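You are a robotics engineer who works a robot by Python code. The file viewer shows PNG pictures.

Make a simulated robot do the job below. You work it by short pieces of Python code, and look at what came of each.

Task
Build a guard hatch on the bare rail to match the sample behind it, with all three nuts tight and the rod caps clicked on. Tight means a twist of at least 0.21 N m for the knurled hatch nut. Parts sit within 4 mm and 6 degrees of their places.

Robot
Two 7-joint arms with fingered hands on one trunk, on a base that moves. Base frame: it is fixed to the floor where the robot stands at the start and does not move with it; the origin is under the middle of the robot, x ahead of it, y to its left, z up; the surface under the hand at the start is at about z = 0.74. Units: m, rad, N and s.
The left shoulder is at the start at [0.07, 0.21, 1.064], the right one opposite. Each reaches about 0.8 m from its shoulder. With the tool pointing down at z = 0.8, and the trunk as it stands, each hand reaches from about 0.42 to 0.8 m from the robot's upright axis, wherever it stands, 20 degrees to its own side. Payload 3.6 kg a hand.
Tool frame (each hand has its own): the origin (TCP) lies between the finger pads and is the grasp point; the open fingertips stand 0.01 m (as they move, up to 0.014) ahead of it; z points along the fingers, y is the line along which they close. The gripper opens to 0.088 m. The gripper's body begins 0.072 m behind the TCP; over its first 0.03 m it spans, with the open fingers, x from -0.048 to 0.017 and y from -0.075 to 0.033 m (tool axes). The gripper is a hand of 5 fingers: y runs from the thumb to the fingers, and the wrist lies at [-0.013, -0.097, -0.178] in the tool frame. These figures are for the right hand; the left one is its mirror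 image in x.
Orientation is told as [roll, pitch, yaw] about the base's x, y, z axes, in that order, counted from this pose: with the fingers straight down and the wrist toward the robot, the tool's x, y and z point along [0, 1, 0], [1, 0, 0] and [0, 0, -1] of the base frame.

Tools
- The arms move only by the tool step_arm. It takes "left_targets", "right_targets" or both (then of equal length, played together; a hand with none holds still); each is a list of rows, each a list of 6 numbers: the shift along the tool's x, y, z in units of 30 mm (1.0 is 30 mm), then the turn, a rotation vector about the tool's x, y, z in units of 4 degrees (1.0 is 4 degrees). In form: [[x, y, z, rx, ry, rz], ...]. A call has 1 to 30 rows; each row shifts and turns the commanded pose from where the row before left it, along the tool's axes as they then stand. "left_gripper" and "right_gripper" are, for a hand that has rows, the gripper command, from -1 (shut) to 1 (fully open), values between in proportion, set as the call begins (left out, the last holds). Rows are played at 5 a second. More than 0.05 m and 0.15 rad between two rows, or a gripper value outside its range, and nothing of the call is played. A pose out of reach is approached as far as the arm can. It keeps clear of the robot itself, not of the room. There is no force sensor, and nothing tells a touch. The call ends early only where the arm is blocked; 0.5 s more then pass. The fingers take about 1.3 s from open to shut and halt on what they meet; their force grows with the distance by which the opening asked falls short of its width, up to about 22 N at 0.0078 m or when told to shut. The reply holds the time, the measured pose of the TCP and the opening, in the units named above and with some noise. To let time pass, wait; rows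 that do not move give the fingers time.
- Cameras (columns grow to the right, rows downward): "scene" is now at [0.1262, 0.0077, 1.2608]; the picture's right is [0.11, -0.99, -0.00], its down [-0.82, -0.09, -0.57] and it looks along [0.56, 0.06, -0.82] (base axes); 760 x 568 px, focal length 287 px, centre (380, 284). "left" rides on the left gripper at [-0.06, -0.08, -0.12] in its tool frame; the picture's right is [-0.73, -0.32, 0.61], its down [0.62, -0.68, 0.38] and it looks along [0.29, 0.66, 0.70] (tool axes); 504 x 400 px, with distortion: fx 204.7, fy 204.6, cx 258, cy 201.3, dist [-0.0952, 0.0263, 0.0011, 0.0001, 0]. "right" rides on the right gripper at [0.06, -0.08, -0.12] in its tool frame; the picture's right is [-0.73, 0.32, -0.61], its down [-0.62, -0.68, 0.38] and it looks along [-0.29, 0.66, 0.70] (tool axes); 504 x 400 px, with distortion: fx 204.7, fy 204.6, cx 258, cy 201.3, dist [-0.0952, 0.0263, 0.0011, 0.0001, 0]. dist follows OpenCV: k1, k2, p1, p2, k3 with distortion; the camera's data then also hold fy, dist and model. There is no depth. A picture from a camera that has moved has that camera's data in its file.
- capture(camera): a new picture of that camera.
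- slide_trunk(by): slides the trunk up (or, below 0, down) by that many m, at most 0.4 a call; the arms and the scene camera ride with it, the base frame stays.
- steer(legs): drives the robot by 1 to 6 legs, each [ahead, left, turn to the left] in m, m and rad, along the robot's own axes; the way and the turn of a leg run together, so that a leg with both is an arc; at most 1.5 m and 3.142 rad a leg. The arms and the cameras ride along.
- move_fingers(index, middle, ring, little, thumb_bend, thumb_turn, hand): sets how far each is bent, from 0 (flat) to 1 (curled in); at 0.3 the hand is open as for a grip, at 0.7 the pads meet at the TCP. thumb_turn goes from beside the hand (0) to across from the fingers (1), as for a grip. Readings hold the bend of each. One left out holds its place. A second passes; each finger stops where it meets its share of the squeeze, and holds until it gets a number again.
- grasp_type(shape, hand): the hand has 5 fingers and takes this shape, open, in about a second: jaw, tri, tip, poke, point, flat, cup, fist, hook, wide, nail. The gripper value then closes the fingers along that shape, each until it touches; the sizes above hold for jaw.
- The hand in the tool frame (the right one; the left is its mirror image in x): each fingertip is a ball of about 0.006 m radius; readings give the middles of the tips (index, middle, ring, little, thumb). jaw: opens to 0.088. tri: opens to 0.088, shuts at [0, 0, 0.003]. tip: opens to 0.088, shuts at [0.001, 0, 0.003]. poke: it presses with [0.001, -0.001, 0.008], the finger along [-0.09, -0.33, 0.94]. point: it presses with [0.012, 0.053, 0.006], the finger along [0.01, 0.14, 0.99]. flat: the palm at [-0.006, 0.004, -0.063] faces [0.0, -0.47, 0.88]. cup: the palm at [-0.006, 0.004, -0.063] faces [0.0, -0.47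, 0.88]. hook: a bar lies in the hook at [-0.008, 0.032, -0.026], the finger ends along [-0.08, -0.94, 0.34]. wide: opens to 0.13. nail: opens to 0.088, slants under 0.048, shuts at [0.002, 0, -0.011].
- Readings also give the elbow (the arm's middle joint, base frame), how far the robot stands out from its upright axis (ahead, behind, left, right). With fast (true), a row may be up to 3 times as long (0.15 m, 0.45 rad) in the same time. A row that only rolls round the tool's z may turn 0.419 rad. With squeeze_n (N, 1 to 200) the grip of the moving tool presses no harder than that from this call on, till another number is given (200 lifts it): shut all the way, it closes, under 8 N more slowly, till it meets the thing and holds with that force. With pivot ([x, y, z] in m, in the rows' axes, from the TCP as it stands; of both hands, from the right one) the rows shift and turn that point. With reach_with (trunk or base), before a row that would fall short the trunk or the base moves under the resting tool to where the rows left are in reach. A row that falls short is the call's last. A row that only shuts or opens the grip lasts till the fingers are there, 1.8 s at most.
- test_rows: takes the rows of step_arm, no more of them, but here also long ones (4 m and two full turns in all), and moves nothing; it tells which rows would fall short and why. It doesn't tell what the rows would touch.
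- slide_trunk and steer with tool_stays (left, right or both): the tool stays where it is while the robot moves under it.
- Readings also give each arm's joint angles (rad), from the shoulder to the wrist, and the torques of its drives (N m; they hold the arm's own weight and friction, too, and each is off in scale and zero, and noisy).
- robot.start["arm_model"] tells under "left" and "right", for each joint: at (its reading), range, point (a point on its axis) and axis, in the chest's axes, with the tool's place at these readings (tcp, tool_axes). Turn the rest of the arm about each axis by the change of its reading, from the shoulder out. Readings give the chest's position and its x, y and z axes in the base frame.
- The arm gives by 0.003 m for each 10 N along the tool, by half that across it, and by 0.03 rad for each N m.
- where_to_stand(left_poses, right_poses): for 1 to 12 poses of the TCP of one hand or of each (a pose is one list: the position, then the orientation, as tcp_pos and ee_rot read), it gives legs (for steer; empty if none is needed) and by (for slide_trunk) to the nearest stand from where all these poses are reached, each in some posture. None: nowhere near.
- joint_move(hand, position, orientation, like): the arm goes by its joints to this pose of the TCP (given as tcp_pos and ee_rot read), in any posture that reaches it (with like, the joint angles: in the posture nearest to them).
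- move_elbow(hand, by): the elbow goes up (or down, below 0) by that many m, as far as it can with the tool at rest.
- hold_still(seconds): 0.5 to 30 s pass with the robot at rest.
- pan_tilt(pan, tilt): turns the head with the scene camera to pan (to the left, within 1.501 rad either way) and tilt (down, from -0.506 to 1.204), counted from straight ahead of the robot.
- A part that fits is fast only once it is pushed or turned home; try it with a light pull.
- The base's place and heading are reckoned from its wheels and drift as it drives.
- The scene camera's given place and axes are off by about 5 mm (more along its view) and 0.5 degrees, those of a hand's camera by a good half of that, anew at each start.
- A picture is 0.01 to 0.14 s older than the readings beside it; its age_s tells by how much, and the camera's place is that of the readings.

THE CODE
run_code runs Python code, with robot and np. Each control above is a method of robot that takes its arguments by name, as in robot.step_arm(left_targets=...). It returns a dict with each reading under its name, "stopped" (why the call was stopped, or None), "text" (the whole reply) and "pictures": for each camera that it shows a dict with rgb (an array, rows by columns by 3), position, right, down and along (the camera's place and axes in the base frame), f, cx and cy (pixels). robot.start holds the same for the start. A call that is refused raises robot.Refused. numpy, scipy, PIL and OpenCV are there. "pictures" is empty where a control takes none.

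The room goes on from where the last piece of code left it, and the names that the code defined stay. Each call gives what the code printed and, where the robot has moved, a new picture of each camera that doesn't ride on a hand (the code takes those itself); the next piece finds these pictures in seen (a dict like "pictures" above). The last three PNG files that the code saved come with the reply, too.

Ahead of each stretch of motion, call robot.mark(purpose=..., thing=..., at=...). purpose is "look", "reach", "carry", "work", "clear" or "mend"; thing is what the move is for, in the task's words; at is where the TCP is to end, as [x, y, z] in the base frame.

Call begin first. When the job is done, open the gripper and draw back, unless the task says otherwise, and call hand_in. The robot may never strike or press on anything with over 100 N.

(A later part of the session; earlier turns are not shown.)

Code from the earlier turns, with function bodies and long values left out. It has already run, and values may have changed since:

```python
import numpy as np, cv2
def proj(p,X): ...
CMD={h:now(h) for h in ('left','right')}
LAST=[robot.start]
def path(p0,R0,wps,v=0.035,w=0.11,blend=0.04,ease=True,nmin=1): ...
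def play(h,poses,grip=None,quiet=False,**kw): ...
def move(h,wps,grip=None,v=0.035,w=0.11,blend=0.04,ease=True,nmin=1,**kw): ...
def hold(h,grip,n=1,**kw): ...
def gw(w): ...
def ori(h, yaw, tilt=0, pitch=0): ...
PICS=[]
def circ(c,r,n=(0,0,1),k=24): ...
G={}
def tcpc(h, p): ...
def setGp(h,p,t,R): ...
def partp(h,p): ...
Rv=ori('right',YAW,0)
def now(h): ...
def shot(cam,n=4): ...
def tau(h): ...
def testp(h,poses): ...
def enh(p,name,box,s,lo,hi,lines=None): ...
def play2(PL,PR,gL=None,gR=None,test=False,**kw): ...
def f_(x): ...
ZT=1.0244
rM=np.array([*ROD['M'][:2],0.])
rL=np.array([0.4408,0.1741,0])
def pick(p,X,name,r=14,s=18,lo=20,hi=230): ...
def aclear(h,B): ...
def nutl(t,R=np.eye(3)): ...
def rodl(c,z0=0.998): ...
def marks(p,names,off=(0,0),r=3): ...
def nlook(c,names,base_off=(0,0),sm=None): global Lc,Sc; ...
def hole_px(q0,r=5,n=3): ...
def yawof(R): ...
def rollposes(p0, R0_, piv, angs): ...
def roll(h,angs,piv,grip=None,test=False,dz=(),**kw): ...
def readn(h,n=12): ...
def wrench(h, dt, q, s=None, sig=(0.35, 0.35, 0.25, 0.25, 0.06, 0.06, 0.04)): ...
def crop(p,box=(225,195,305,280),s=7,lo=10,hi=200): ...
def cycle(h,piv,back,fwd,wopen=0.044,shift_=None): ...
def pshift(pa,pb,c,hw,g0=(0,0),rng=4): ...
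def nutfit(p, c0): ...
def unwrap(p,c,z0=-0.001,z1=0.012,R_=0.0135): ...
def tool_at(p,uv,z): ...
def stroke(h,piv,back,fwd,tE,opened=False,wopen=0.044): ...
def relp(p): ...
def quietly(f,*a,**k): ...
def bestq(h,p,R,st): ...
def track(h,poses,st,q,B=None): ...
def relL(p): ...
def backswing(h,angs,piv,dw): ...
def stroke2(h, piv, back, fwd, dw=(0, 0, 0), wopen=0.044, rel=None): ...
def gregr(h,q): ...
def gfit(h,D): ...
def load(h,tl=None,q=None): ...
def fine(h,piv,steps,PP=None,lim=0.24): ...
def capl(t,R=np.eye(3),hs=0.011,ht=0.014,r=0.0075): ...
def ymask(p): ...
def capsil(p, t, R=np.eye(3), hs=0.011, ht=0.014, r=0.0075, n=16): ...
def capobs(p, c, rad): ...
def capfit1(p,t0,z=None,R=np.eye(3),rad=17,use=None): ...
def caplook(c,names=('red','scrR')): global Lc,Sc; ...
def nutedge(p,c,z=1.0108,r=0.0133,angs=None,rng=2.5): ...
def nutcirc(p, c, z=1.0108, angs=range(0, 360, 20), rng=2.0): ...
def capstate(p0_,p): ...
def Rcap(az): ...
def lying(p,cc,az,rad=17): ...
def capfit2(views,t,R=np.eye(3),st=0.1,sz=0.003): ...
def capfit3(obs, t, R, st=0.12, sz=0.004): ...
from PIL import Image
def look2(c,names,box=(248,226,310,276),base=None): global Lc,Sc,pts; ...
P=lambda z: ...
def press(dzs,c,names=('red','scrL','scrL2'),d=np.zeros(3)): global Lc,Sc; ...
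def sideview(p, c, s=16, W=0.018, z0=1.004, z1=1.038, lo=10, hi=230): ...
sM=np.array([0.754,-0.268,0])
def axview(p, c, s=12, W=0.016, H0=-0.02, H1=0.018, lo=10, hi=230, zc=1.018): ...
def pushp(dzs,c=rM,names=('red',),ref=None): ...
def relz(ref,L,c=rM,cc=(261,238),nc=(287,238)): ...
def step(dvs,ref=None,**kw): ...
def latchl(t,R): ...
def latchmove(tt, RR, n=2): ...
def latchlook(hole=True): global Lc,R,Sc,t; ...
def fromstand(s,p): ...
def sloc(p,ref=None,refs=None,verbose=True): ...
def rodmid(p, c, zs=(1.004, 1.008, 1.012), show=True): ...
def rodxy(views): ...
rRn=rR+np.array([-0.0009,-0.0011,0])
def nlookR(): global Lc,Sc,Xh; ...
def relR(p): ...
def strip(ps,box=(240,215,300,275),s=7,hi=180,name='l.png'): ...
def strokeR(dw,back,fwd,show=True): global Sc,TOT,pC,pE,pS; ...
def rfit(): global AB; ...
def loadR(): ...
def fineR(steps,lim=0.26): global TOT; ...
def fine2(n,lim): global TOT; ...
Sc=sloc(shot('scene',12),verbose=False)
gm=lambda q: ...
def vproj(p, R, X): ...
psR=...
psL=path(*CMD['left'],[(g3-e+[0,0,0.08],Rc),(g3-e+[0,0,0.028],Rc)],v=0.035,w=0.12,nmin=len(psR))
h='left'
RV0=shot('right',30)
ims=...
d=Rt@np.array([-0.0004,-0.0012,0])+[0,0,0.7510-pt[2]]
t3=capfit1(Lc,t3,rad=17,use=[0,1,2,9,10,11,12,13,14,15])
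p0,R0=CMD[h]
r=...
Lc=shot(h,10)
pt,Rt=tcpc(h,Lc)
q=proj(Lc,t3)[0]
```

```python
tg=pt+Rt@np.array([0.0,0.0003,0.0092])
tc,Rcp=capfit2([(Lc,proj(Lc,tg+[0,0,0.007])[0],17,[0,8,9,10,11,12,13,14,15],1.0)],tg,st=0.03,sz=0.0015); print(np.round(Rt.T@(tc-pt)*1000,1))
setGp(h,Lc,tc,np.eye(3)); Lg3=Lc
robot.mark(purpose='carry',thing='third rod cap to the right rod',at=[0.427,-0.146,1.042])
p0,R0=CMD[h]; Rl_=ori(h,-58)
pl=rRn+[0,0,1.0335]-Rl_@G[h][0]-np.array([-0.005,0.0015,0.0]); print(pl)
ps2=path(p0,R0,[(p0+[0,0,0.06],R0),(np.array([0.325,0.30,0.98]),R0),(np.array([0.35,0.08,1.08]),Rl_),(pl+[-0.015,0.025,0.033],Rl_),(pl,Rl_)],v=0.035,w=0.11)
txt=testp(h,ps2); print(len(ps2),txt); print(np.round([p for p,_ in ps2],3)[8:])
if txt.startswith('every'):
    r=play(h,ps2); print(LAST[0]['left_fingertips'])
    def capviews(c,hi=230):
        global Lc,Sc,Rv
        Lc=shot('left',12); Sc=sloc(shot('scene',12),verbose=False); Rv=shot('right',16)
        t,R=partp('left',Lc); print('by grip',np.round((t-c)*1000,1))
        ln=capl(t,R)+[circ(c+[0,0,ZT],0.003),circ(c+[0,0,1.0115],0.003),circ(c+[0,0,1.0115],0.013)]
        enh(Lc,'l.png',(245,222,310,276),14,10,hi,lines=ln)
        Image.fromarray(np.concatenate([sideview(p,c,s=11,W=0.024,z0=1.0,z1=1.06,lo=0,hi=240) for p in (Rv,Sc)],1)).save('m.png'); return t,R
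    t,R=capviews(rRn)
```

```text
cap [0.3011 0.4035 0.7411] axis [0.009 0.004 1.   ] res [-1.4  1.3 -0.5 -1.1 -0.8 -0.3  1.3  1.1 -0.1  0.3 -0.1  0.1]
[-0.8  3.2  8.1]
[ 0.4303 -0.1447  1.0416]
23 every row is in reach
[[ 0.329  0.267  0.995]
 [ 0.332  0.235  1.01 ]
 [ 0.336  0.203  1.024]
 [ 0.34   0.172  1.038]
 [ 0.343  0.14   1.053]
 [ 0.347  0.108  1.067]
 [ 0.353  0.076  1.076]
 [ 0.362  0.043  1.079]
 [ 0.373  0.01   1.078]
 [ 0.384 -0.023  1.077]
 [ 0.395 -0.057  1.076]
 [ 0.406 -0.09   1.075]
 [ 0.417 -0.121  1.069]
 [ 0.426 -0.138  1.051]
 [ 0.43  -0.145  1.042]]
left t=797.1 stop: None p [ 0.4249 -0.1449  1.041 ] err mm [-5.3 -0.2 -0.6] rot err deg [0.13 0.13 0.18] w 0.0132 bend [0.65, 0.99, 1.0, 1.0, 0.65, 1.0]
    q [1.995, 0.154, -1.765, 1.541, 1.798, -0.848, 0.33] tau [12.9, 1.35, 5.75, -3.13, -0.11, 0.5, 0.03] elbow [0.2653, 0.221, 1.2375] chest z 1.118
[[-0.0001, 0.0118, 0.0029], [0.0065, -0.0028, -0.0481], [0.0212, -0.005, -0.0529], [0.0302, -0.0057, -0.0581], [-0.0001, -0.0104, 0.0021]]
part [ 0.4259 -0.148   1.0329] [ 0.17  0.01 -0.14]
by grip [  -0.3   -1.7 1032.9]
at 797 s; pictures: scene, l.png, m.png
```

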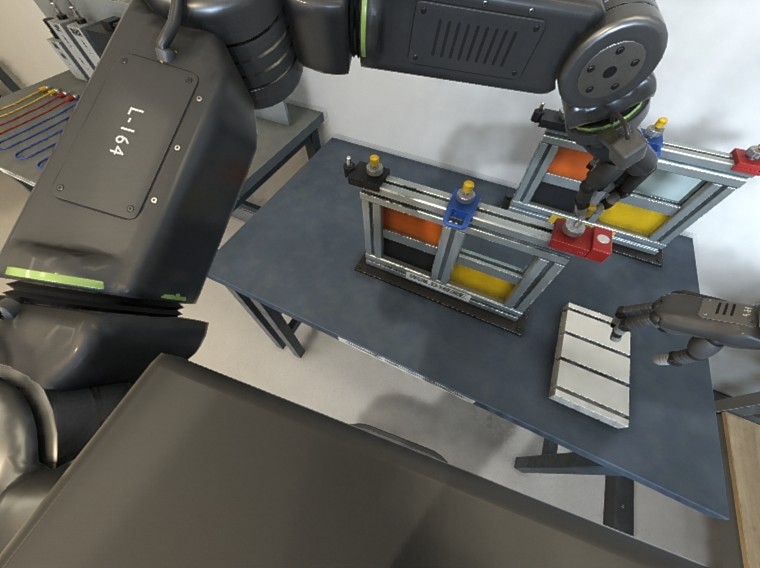

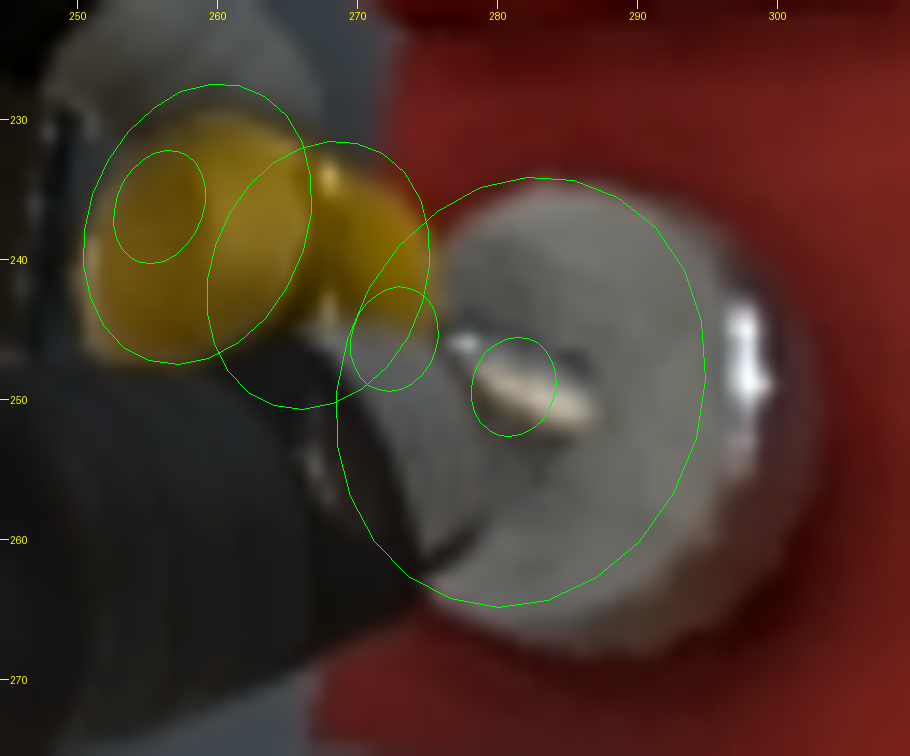

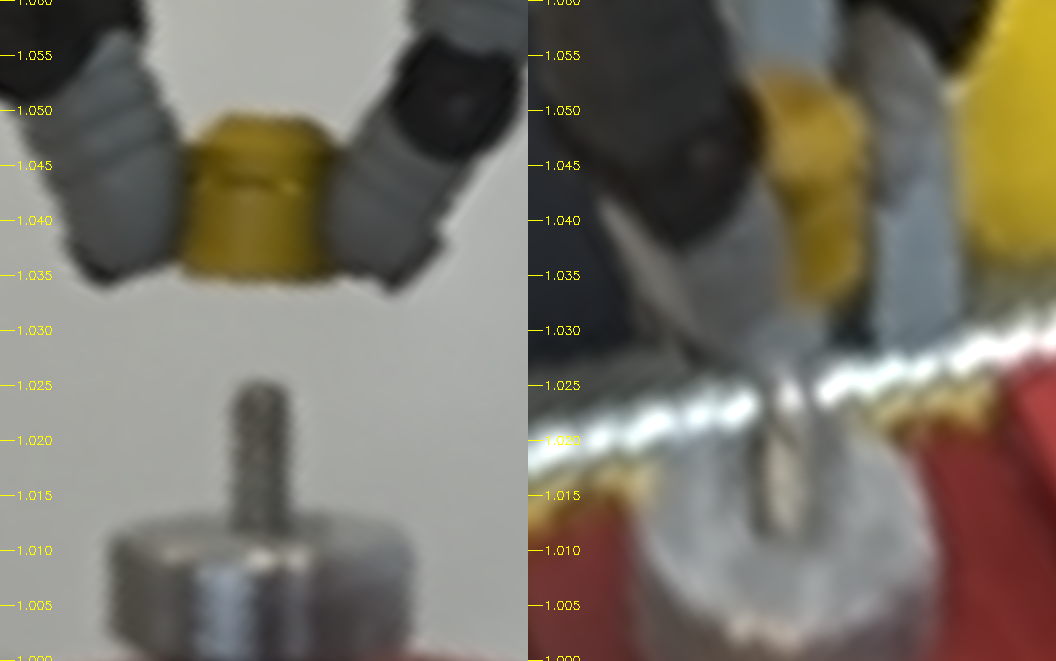

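```python
p0,R0=CMD[h]
r=play(h,[(p0+[0.0002,-0.0001,-0.004],R0),(p0+[0.0002,-0.0001,-0.0078],R0)]); tc0=tau(h).copy()
t,R=capviews(rRn)
```

```text
left t=798.4 stop: None p [ 0.4275 -0.1443  1.0345] err mm [-3.   0.4  0.7] rot err deg [0.03 0.05 0.25] w 0.0132 bend [0.65, 0.99, 1.0, 1.0, 0.65, 1.0]
    q [1.983, 0.155, -1.775, 1.55, 1.78, -0.834, 0.339] tau [13.15, 2.33, 6.18, -3.13, -0.01, 0.32, 0.05] elbow [0.2699, 0.2194, 1.2358] chest z 1.118
part [ 0.4285 -0.1474  1.0264] [ 0.06 -0.07 -0.06]
by grip [   2.2   -1.1 1026.4]
at 798 s; pictures: scene, l.png, m.png
```

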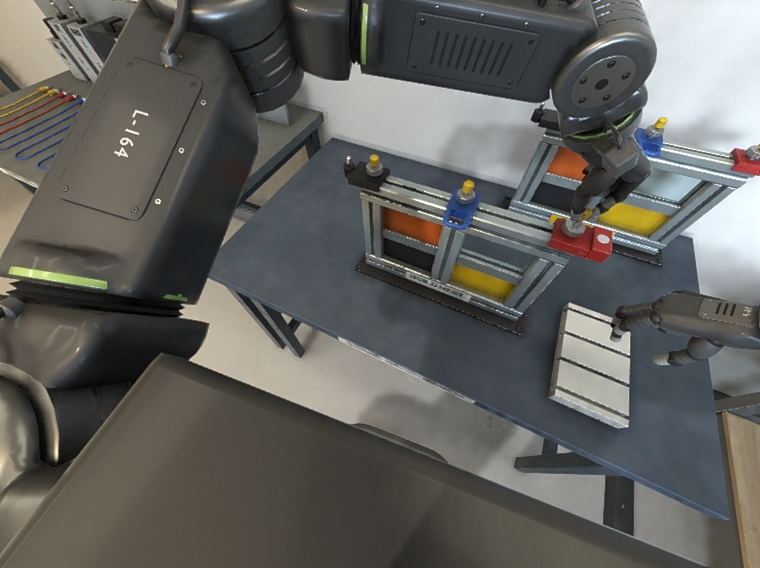

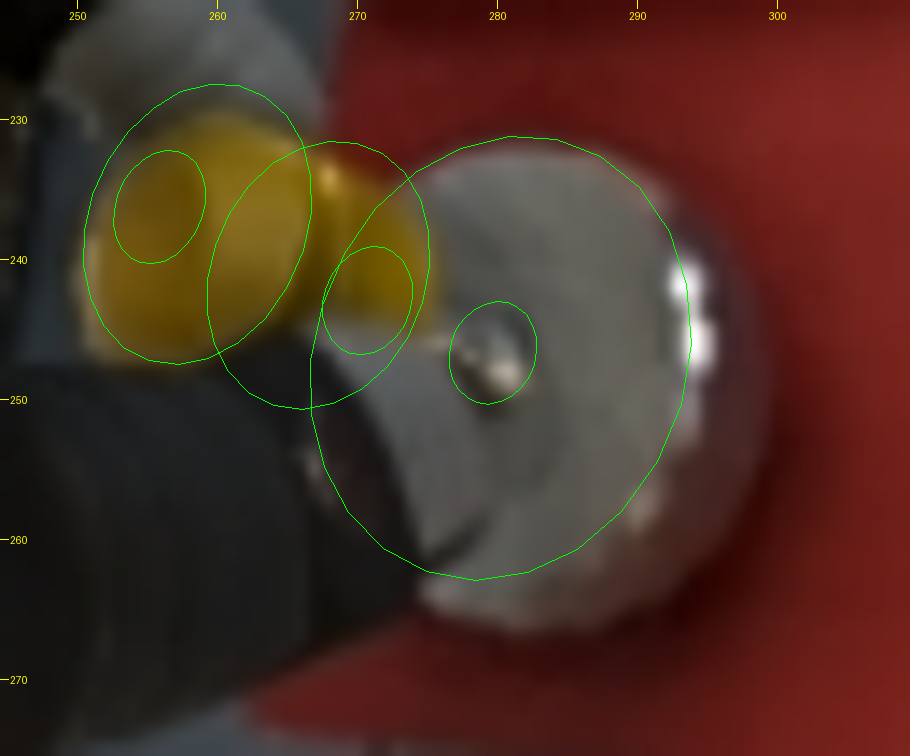

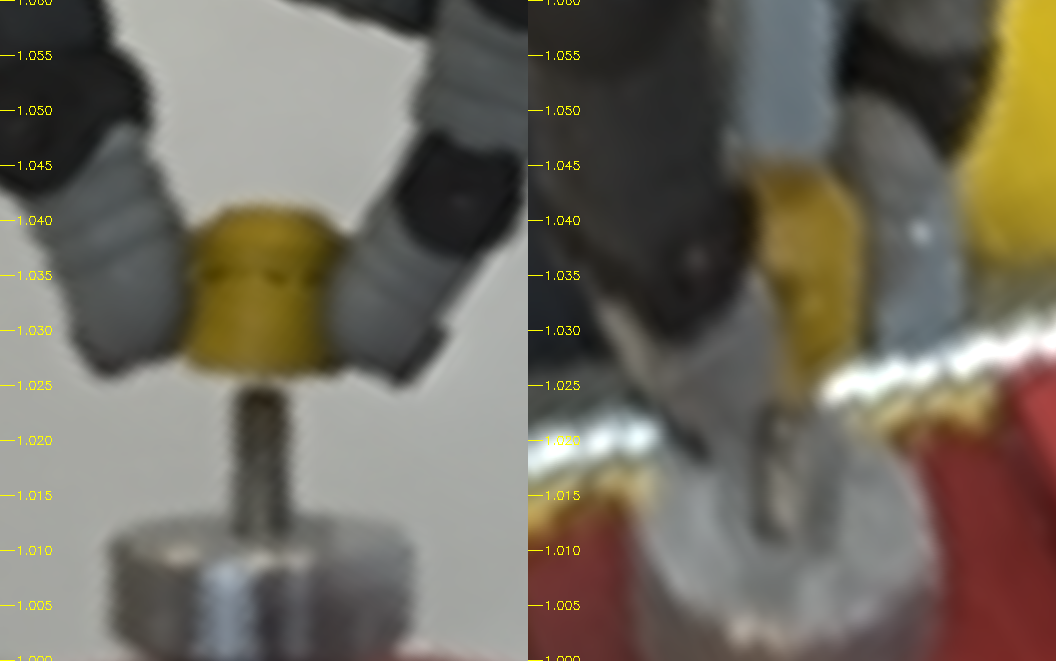

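```python
RS=[]
def rstep(dvs,c,ref=None,**kw):
    p0,R0=CMD[h]
    r=play(h,[(p0+np.array(dv)/1000,R0) for dv in dvs],quiet=True,**kw)
    x=quietly(wrench,h,tau(h)-tc0,LAST[0][h+'_joint angles']); V=shot('right',16); RS.append(V); ft=LAST[0][h+'_fingertips']
    print('cmd z %.1f'%(CMD[h][0][2]*1000),'tcp',np.round(now(h)[0]*1000,1),'F',np.round(x[:3],1),'w',r[h+'_width'],'index',ft[0],'thumb',ft[4],r['stopped']); return x
def rshow(ps,c,s=9,z0=1.002,z1=1.044,W=0.017,name='m.png'):
    Image.fromarray(np.concatenate([sideview(p,c,s=s,W=W,z0=z0,z1=z1,lo=0,hi=220) for p in ps],1)).save(name)
x=rstep([(0,0,-2),(0,0,-4.5),(0,0,-7),(0,0,-8.5)],rRn)
if x[2]<2.5: x=rstep([(0,0,-1.5)],rRn)
rshow(RS,rRn,s=13)
```

```text
cmd z 1025.3 tcp [ 425.3 -144.4 1026.2] F [0.9 1.7 2.6] w 0.0132 index [-0.0001, 0.0118, 0.0029] thumb [-0.0003, -0.0103, 0.0012] None
at 800 s; pictures: scene, m.png
```

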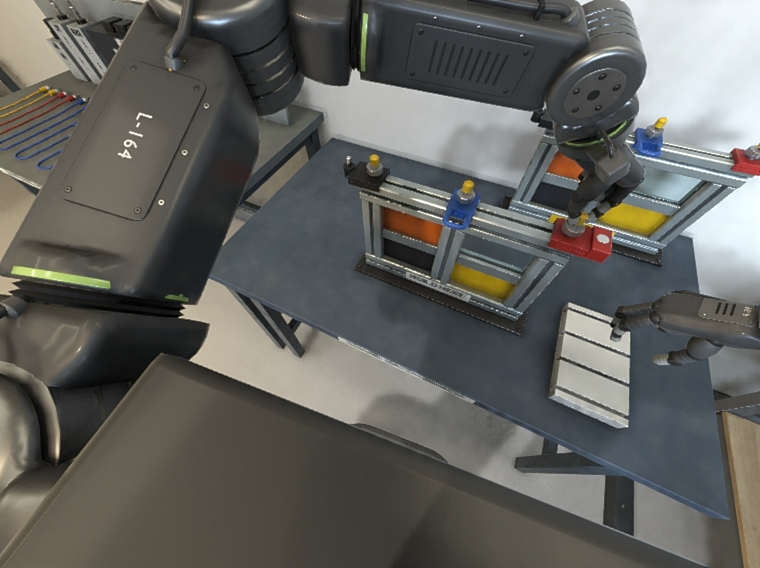

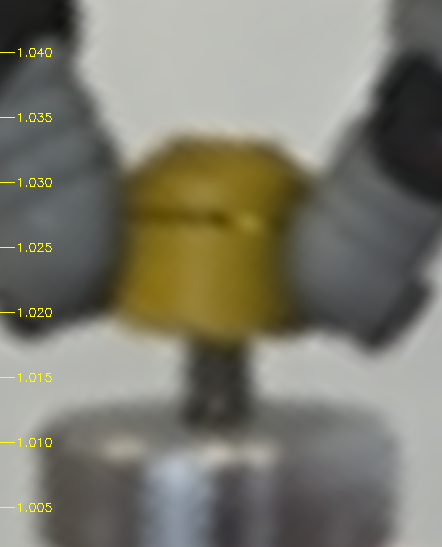

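```python
robot.mark(purpose='work',thing='click the right rod cap on',at=[0.426,-0.145,1.022])
x=rstep([(-0.1,0.2,-1.5)],rRn)
x=rstep([(0,0,-1.5)],rRn,squeeze_n=9)
if x[2]<8: x=rstep([(0,0,-1.5)],rRn)
rshow(RS,rRn,s=12)
```

```text
cmd z 1023.8 tcp [ 426.6 -145.4 1024.9] F [ 1.9 -0.3  3. ] w 0.0106 index [-0.0001, 0.0118, 0.0029] thumb [0.0005, -0.01, 0.0031] None
cmd z 1022.3 tcp [ 425.9 -144.2 1024.6] F [ 1.8 -0.4  4.3] w 0.0116 index [-0.0009, 0.0106, 0.0025] thumb [0.0003, -0.0106, 0.002] None
cmd z 1020.8 tcp [ 425.5 -144.  1023.5] F [ 2.  -0.4  6.6] w 0.0111 index [-0.0009, 0.0106, 0.0025] thumb [0.0003, -0.0106, 0.002] None
at 801 s; pictures: scene, m.png
```

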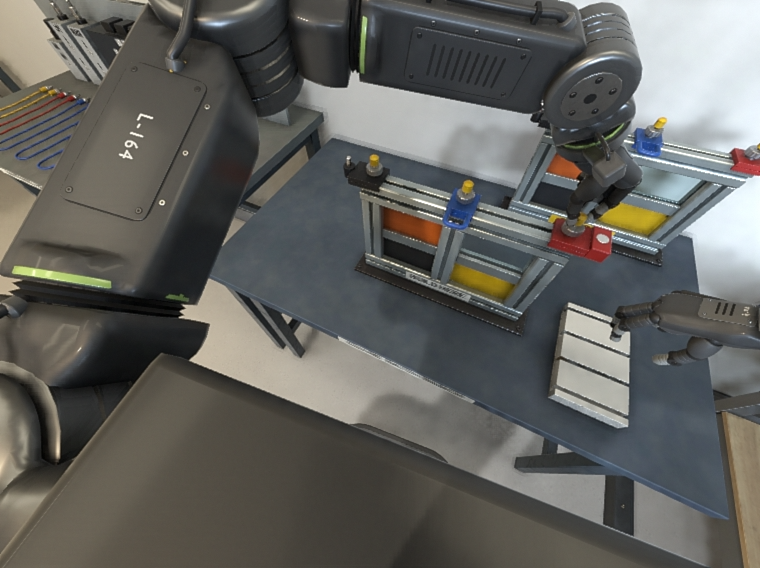

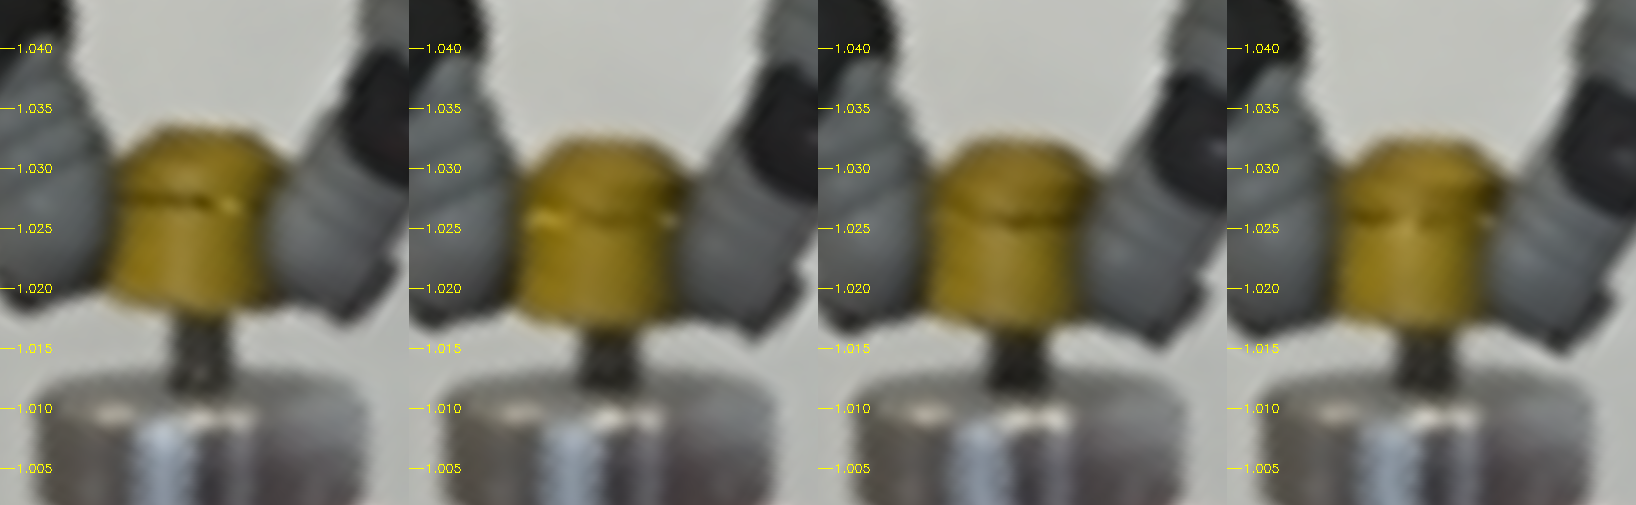

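```python
def capz(V,c,ref):
    # drop of the cap against the nut since picture ref, in mm
    X=c+[0,0,1.029]; a=proj(ref,X)[0]; dz=proj(ref,X+[0,0,0.001])[0]-a; sc=np.linalg.norm(dz)
    s1,q1=pshift(ref,V,a,(4.5*sc,4.5*sc),rng=3); b=proj(ref,c+[0,0,1.006])[0]; s2,q2=pshift(ref,V,b,(9*sc,9*sc),rng=2)
    return round(float((s1-s2)@dz/sc**2),2),q1,q2
ref=RS[-1]
for k in range(3):
    x=rstep([(0.1,0,-1.6)],rRn,squeeze_n=14); dz=capz(RS[-1],rRn,ref); print(dz)
    if dz[0]<-0.9 or abs(LAST[0]['left_fingertips'][4][0])>0.0035: break
rshow([ref]+RS[4:],rRn,s=12)
```

```text
cmd z 1019.2 tcp [ 426.6 -145.3 1023. ] F [2.3 0.7 8.5] w 0.0109 index [-0.0009, 0.0106, 0.0025] thumb [0.001, -0.0103, 0.0016] None
(-0.01, 0.14, 0.15)
cmd z 1017.6 tcp [ 426.4 -145.1 1021. ] F [ 1.6 -0.3 10.2] w 0.0113 index [-0.0009, 0.0106, 0.0025] thumb [-0.0004, -0.0097, 0.0019] None
(-0.14, 0.16, 0.15)
cmd z 1016.0 tcp [ 425.5 -145.1 1021.1] F [ 2.8 -0.4 10.6] w 0.0114 index [-0.0009, 0.0106, 0.0025] thumb [0.0001, -0.0092, 0.0018] None
(-0.86, 0.13, 0.32)
at 803 s; pictures: scene, m.png
```

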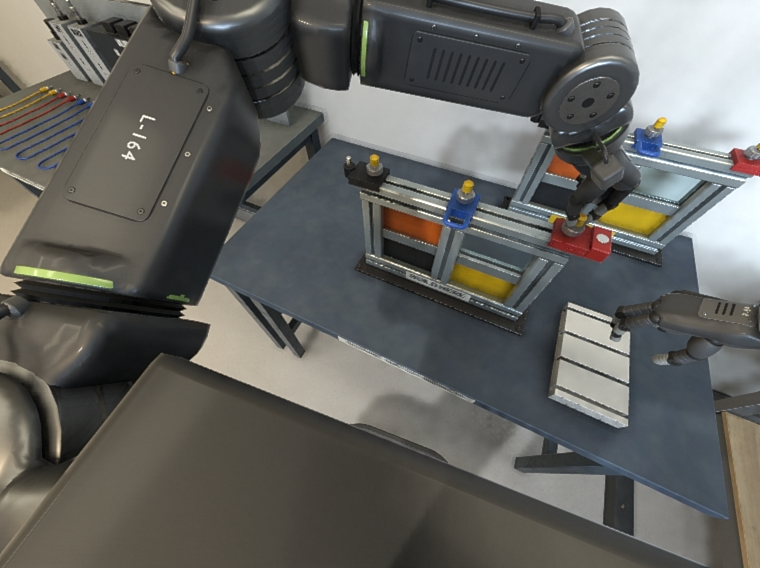

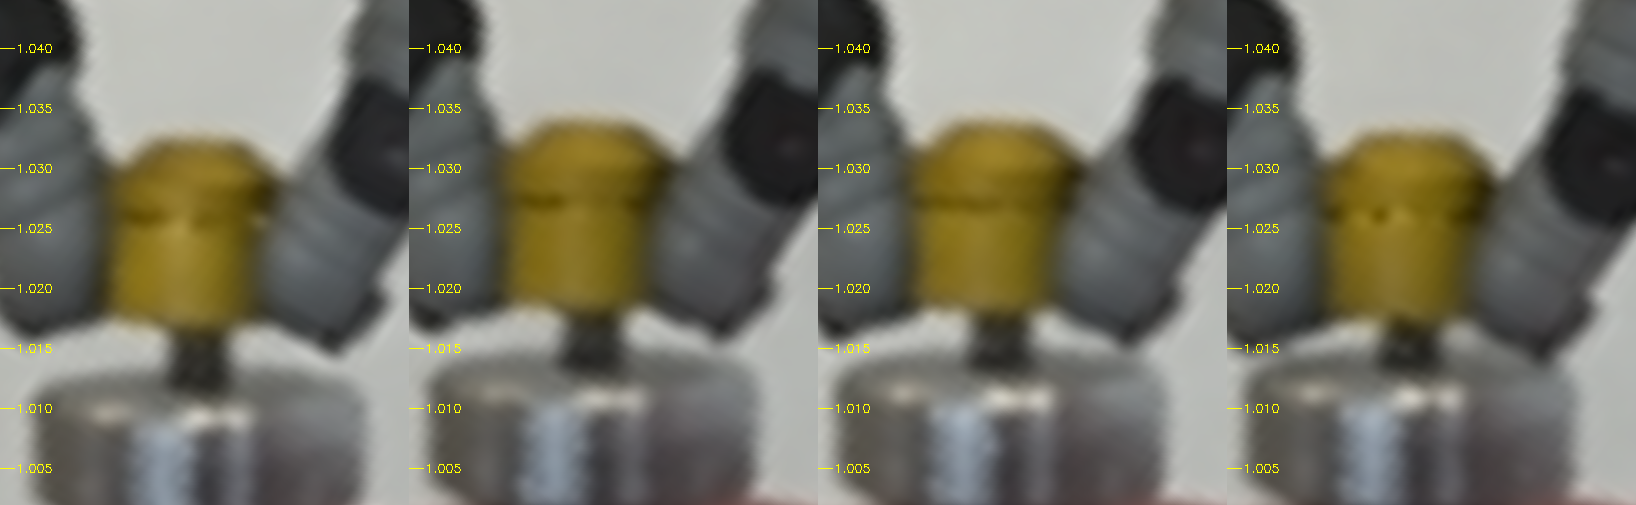

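```python
for k in range(2):
    x=rstep([(0.1,0,-1.5)],rRn); dz=capz(RS[-1],rRn,ref); print(dz)
rshow([ref]+RS[6:],rRn,s=12)
```

```text
cmd z 1014.5 tcp [ 426.5 -144.7 1020.2] F [ 1.9  0.3 14. ] w 0.0115 index [-0.0009, 0.0106, 0.0025] thumb [0.0001, -0.0092, 0.0018] None
(-0.87, 0.2, 0.36)
cmd z 1013.0 tcp [ 426.6 -144.7 1019.9] F [ 2.1 -0.3 14.2] w 0.0114 index [-0.0009, 0.0106, 0.0025] thumb [0.0001, -0.0092, 0.0018] None
(-0.77, 0.18, 0.37)
at 804 s; pictures: scene, m.png
```

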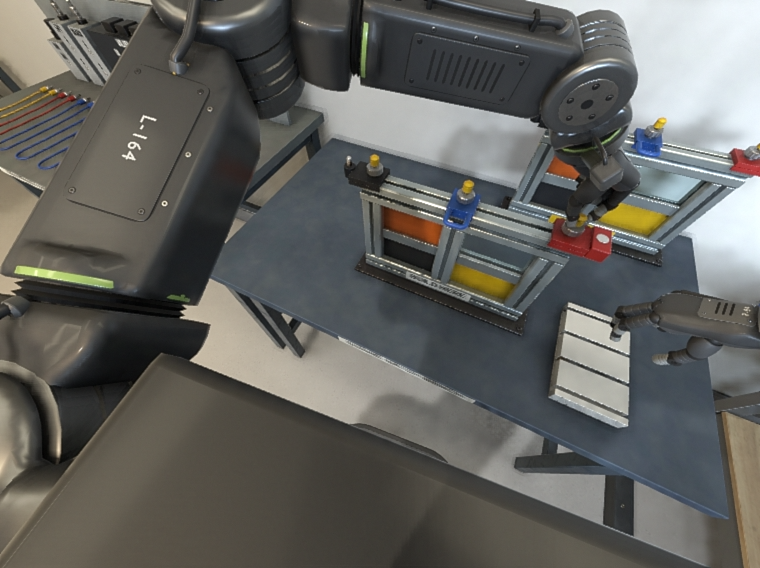

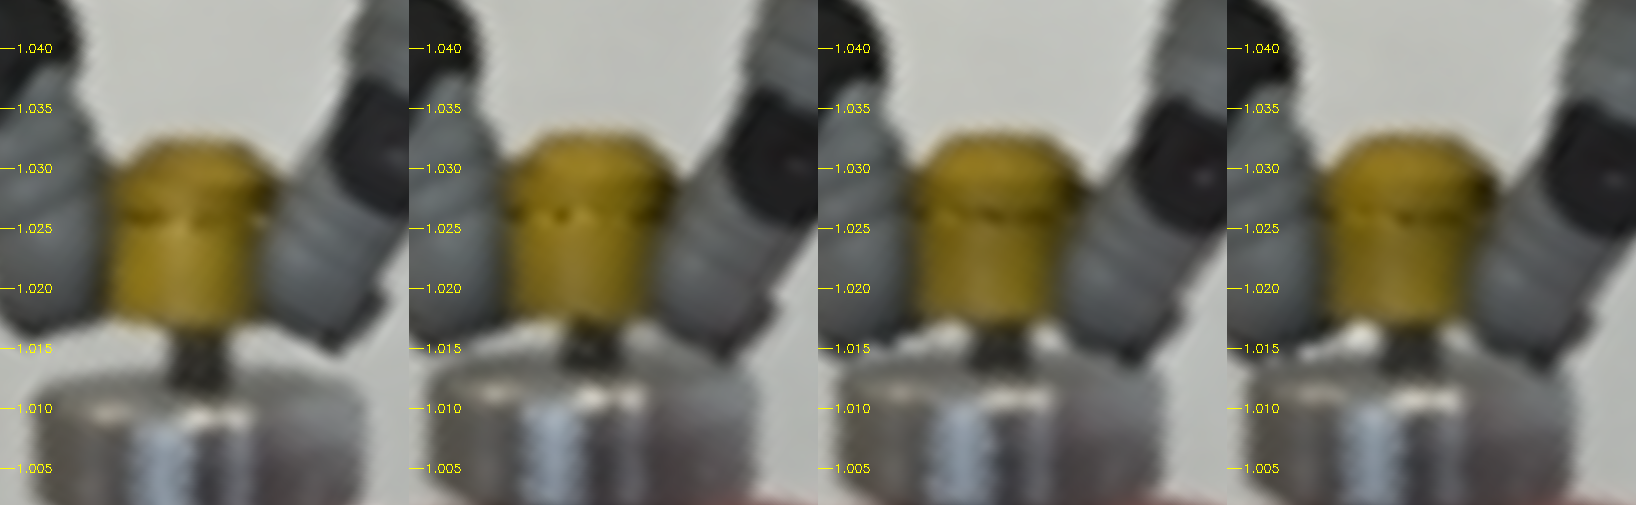

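```python
robot.mark(purpose='work',thing='rod cap on right rod: unload, light pull check',at=[0.427,-0.145,1.022])
Vpush=RS[-1]
x=rstep([(0,0,2.5),(0,0,5),(0,0,7)],rRn); print(capz(RS[-1],rRn,ref),capz(RS[-1],rRn,Vpush))
```

```text
cmd z 1020.0 tcp [ 425.8 -145.  1020.7] F [ 2.1 -1.9  3.9] w 0.0113 index [-0.0009, 0.0106, 0.0025] thumb [0.0004, -0.0101, 0.0018] None
(-0.7, 0.13, 0.24) (0.38, 0.2, 0.22)
at 805 s; pictures: scene
```

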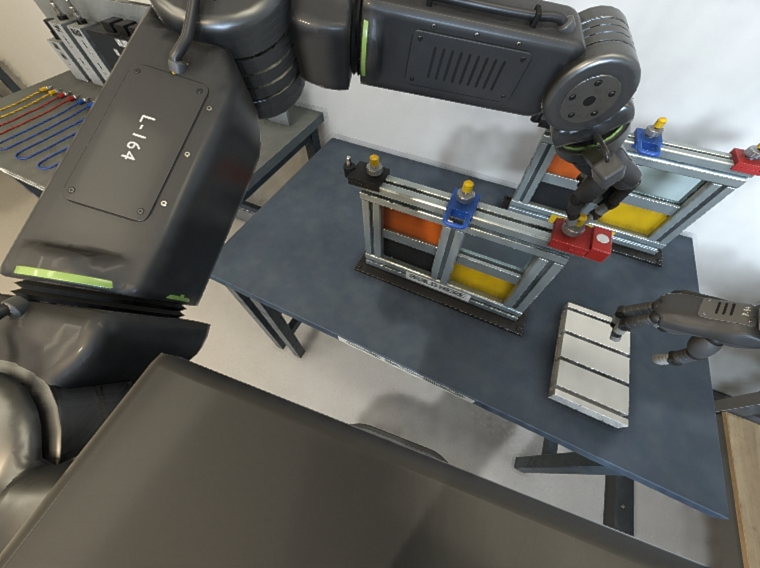

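```python
rshow([ref,Vpush,RS[-1]],rRn,s=11)
print([capz(v,rRn,ref)[0] for v in RS[-8:]])
```

```text
[0.02, 0.0, -0.01, -0.14, -0.86, -0.87, -0.77, -0.7]
at 805 s; pictures: m.png
```

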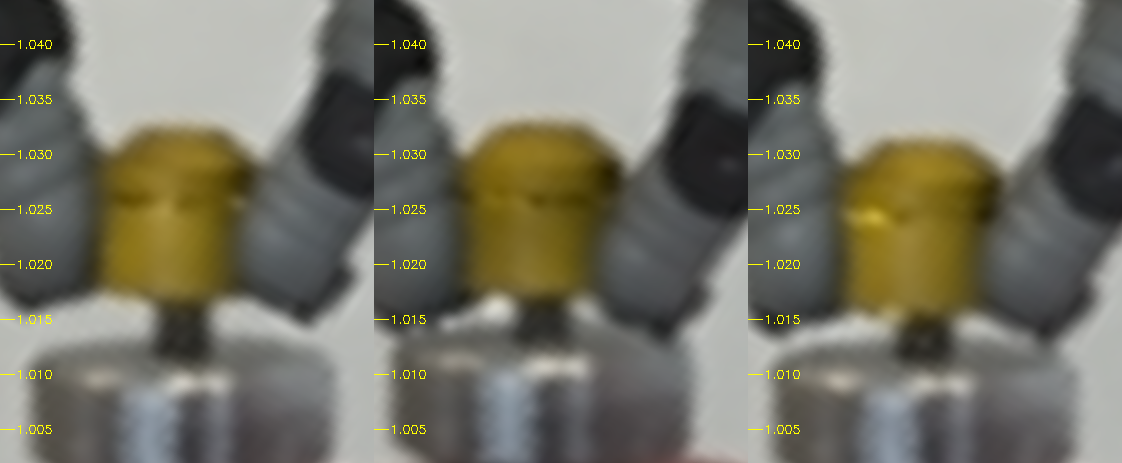

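```python
x=rstep([(0,0,1.0),(0,0,2.0)],rRn); print(capz(RS[-1],rRn,ref))
```

```text
cmd z 1022.0 tcp [ 425.7 -145.  1021.1] F [ 1.9 -2.7  1.5] w 0.0113 index [-0.0009, 0.0106, 0.0025] thumb [0.0004, -0.0101, 0.0018] None
(-0.71, 0.14, 0.26)
at 805 s; pictures: scene
```

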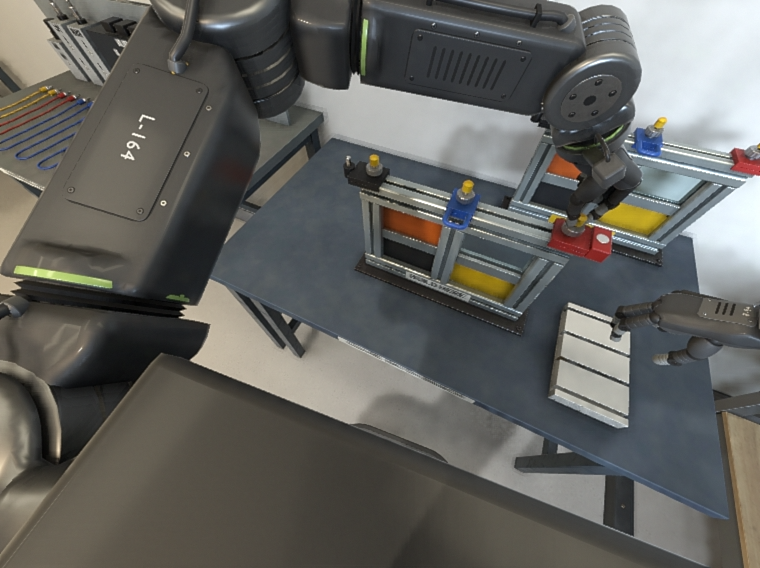

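```python
x=rstep([(0,0,1.0),(0,0,2.0)],rRn); print(capz(RS[-1],rRn,ref))
```

```text
cmd z 1024.0 tcp [ 425.4 -144.4 1022.7] F [ 1.6 -1.4 -1.9] w 0.0114 index [-0.0009, 0.0106, 0.0025] thumb [0.0004, -0.0101, 0.0018] None
(-0.73, 0.12, 0.28)
at 806 s; pictures: scene
```

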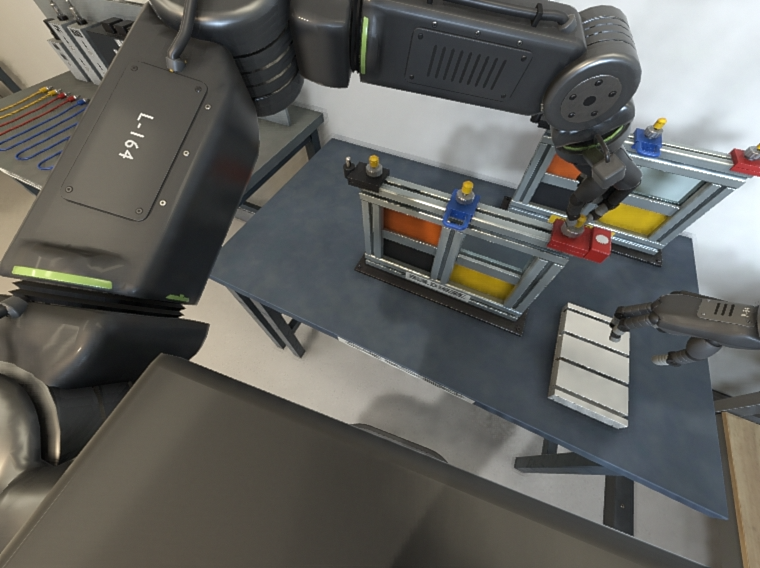

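```python
robot.mark(purpose='clear',thing='rod cap on right rod',at=[0.426,-0.145,1.056])
r=hold(h,gw(0.030),1,squeeze_n=200)
V=shot('right',16); print(capz(V,rRn,ref))
cp=np.array(V['position']); print('cam',cp)
for n,c in (('R',rRn),('M',rM),('L',rL)):
    d=c[:2]-cp[:2]; print(n,np.degrees(np.arctan2(d[1],d[0])),np.linalg.norm(d))
print(CMD[h][0],now(h)[0])
```

```text
left t=807.8 stop: None p [ 0.4251 -0.1435  1.0231] err mm [-5.8  1.1 -1. ] rot err deg [0.02 0.14 0.08] w 0.0294 bend [0.56, 0.93, 0.96, 0.97, 0.57, 1.0]
    q [1.97, 0.157, -1.794, 1.562, 1.763, -0.81, 0.349] tau [13.54, 1.74, 5.99, -2.79, -0.06, 0.41, 0.05] elbow [0.2708, 0.2167, 1.2365] chest z 1.1207
(-0.81, 0.22, 0.29)
cam [ 0.2403 -0.3307  1.0508]
R 44.75118589218176 0.261947992173385
M 60.66055968258665 0.3956369444028414
L 68.33407608956907 0.5431960370450977
[ 0.4309 -0.1446  1.024 ] [ 0.4251 -0.1435  1.0231]
at 808 s; pictures: scene
```

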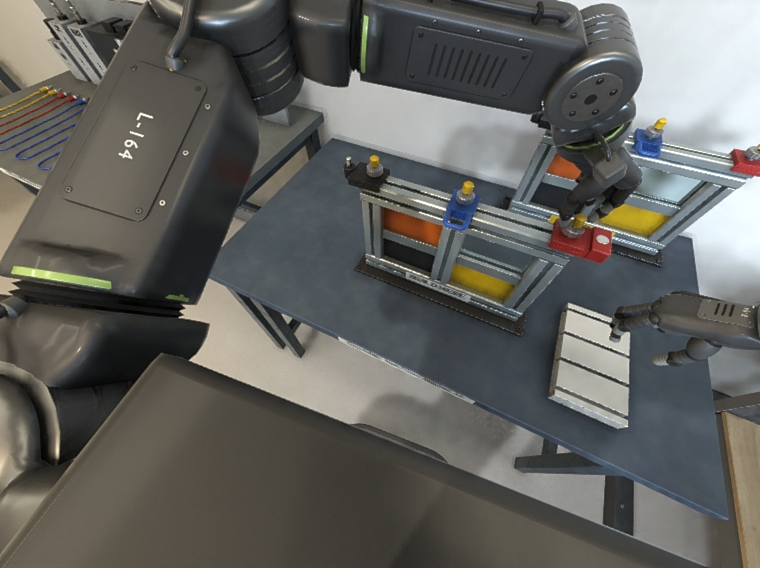

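```python
p0,R0=CMD[h]; RM=ori(h,-35)
off=np.array([0.0052,-0.0012,0.0005])
wps=[(p0+[0,0,0.034],R0),(rM+[0,0,1.060]+off,RM),(rM+[0,0,1.044]+off,RM)]
ps=path(p0,R0,wps,0.03,0.11,0.02)
print(len(ps)); print(testp(h,ps) if 'testp' in globals() else '')
```

```text
9
every row is in reach
at 808 s; pictures: scene
```

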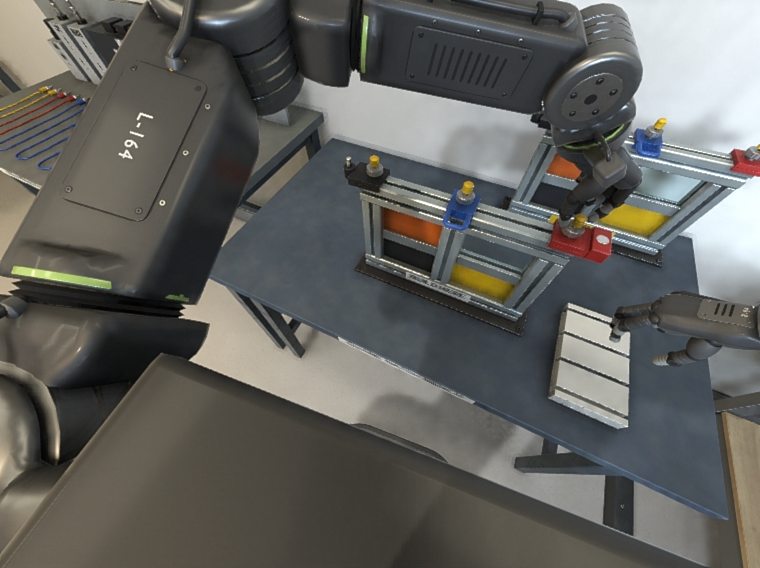

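```python
robot.mark(purpose='reach',thing='rod cap on middle rod',at=[0.434,0.014,1.044])
ps=[(p0+[0,0,0.010],R0),(p0+[0,0,0.024],R0)]+path(p0+[0,0,0.024],R0,[(p0+[0,0.012,0.038],R0),(rM+[0,-0.01,1.060]+off,RM),(rM+[0,0,1.045]+off,RM)],0.03,0.11,0.02)
r=play(h,ps)
V=shot('right',16); Lc=shot('left',12)
print(capz(V,rRn,ref))
Image.fromarray(np.concatenate([sideview(V,c,s=11,W=0.019,z0=1.0,z1=1.055,lo=0,hi=220) for c in (rRn,rM,rL)],1)).save('m.png')
Image.fromarray(Lc['rgb']).resize((1008,800),Image.BICUBIC).save('l.png')
```

```text
left t=810.1 stop: None p [0.4343 0.0143 1.0468] err mm [-5.   1.3  1.3] rot err deg [-0.14 -0.04 -0.16] w 0.0294 bend [0.56, 0.93, 0.95, 0.96, 0.57, 1.0]
    q [2.138, 0.565, -1.916, 1.881, 1.62, -0.874, 0.689] tau [11.97, -0.39, 5.62, -3.18, -0.23, 0.31, 0.05] elbow [0.2102, 0.3371, 1.2563] chest z 1.1191
(-1.07, 0.45, 0.25)
at 810 s; pictures: scene, m.png, l.png
```

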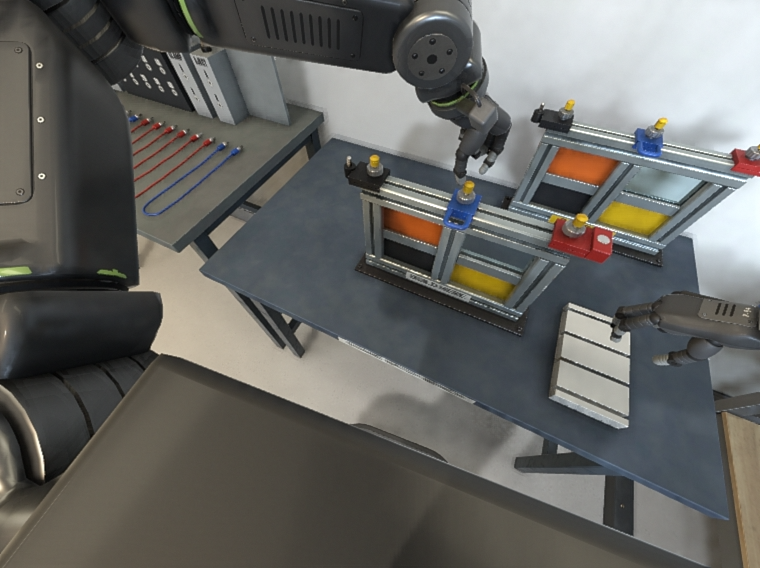

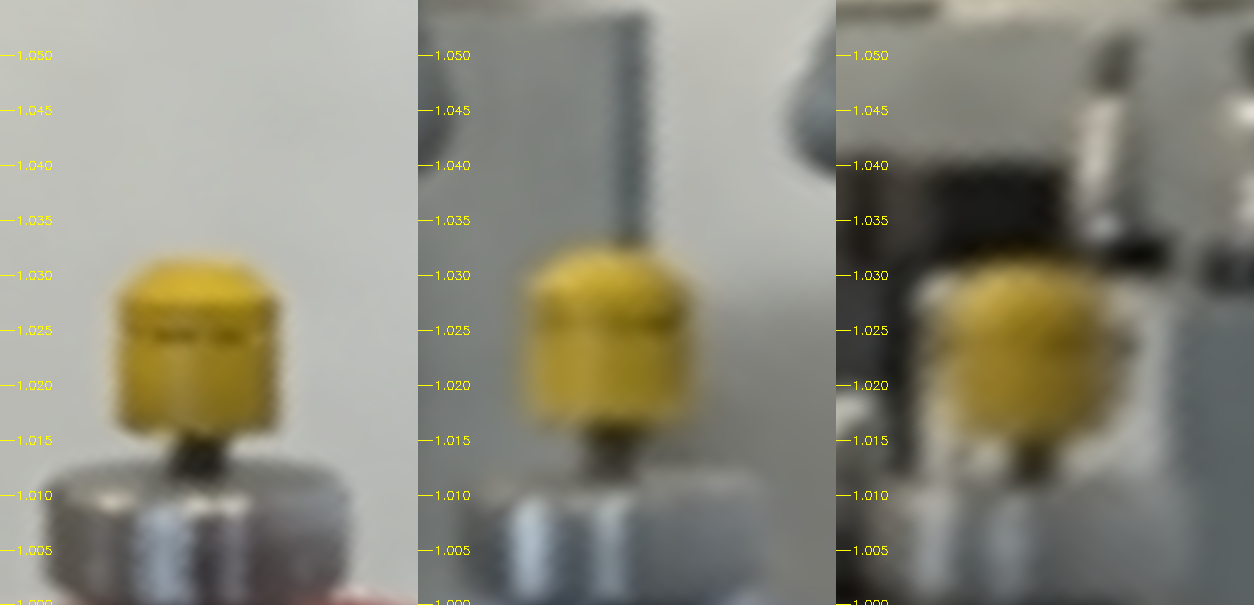

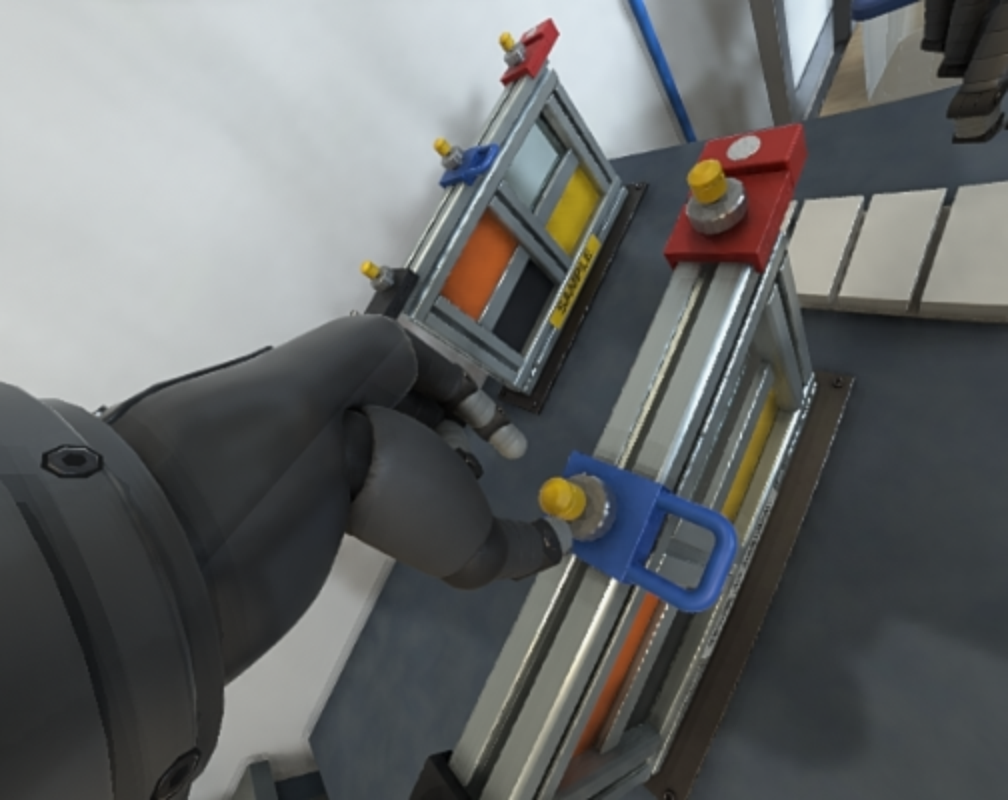

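```python
ln=capl(rM+[0,0,1.0168])+[circ(rM+[0,0,1.0115],0.013)]
enh(Lc,'l.png',(255,230,320,280),14,10,230,lines=ln)
print(proj(Lc,rM+[0,0,1.031]), tcpc(h,Lc) )
```

```text
[[273.5475 247.213 ]] (array([0.4343, 0.0143, 1.0468]), array([[ 0.5758,  0.8176,  0.0007],
       [ 0.8176, -0.5758, -0.0024],
       [-0.0015,  0.002 , -1.    ]]))
at 810 s; pictures: l.png
```

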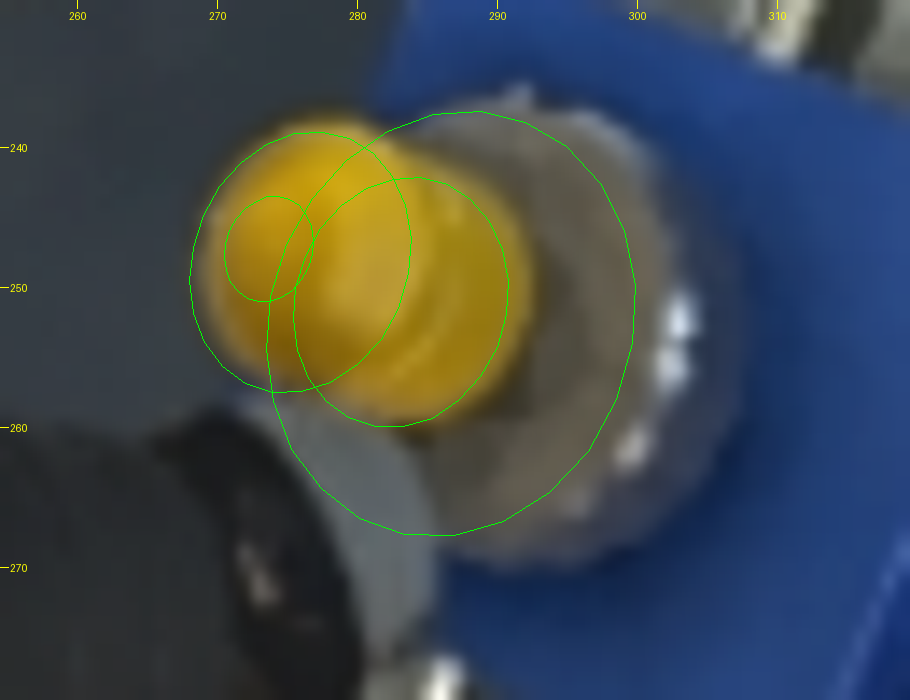

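```python
pt,Rt=tcpc(h,Lc); X=rM+[0,0,1.024]; u0=proj(Lc,X)[0]
J=np.array([proj(Lc,X+Rt[:,k]*0.001)[0]-u0 for k in range(3)]).T; print(J)
du=np.array([1.3,-0.55])
print('dz=0',np.linalg.solve(J[:,:2],du))
for dy in (-0.5,-1.0): print(dy,np.linalg.solve(J[:,[0,2]],du-J[:,1]*dy))
print('nominal in tool',Rt.T@(X-pt)*1000, LAST[0]['left_fingertips'])
```

```text
[[-0.9274 -0.4751  0.6601]
 [ 0.6838 -1.0138  0.2613]]
dz=0 [-1.2484 -0.2994]
-0.5 [-1.406  -0.3658]
-1.0 [-1.7988 -1.2777]
nominal in tool [-0.1455 -0.1395 22.767 ] [[0.0003, 0.0206, 0.0025], [0.0064, -0.0033, -0.0402], [0.0214, -0.0047, -0.0476], [0.0296, -0.0073, -0.052], [0.0002, -0.0214, 0.0022]]
at 810 s; pictures: none, as the robot has not moved
```

```python
robot.mark(purpose='reach',thing='rod cap on middle rod',at=[0.434,0.014,1.027])
p0,R0=CMD[h]
p1=p0+R0[:,0]*(-0.001); p1[2]=1.0265
r=play(h,[(p0+(p1-p0)*[1,1,0.45],R0),(p0+(p1-p0)*[1,1,0.85],R0),(p1,R0)])
V=shot('right',16); Lc=shot('left',12); RS=[V]; refM0=V
pt,Rt=tcpc(h,Lc); print(pt)
ln=capl(np.array([pt[0],pt[1],1.0168])+Rt[:,0]*-0.0004+Rt[:,1]*-0.0005)
enh(Lc,'l.png',(240,215,310,275),14,10,230,lines=ln)
rshow([V],rM,s=14,W=0.024)
```

```text
left t=811.1 stop: None p [0.4345 0.0134 1.027 ] err mm [-4.2  1.2  0.5] rot err deg [-0.18 -0.11 -0.04] w 0.0294 bend [0.56, 0.93, 0.95, 0.96, 0.57, 1.0]
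    q [2.129, 0.555, -1.96, 1.901, 1.574, -0.831, 0.73] tau [12.0, -0.64, 5.67, -2.76, -0.24, 0.36, 0.14] elbow [0.215, 0.3362, 1.2547] chest z 1.118
[0.4345 0.0134 1.027 ]
at 811 s; pictures: scene, l.png, m.png
```

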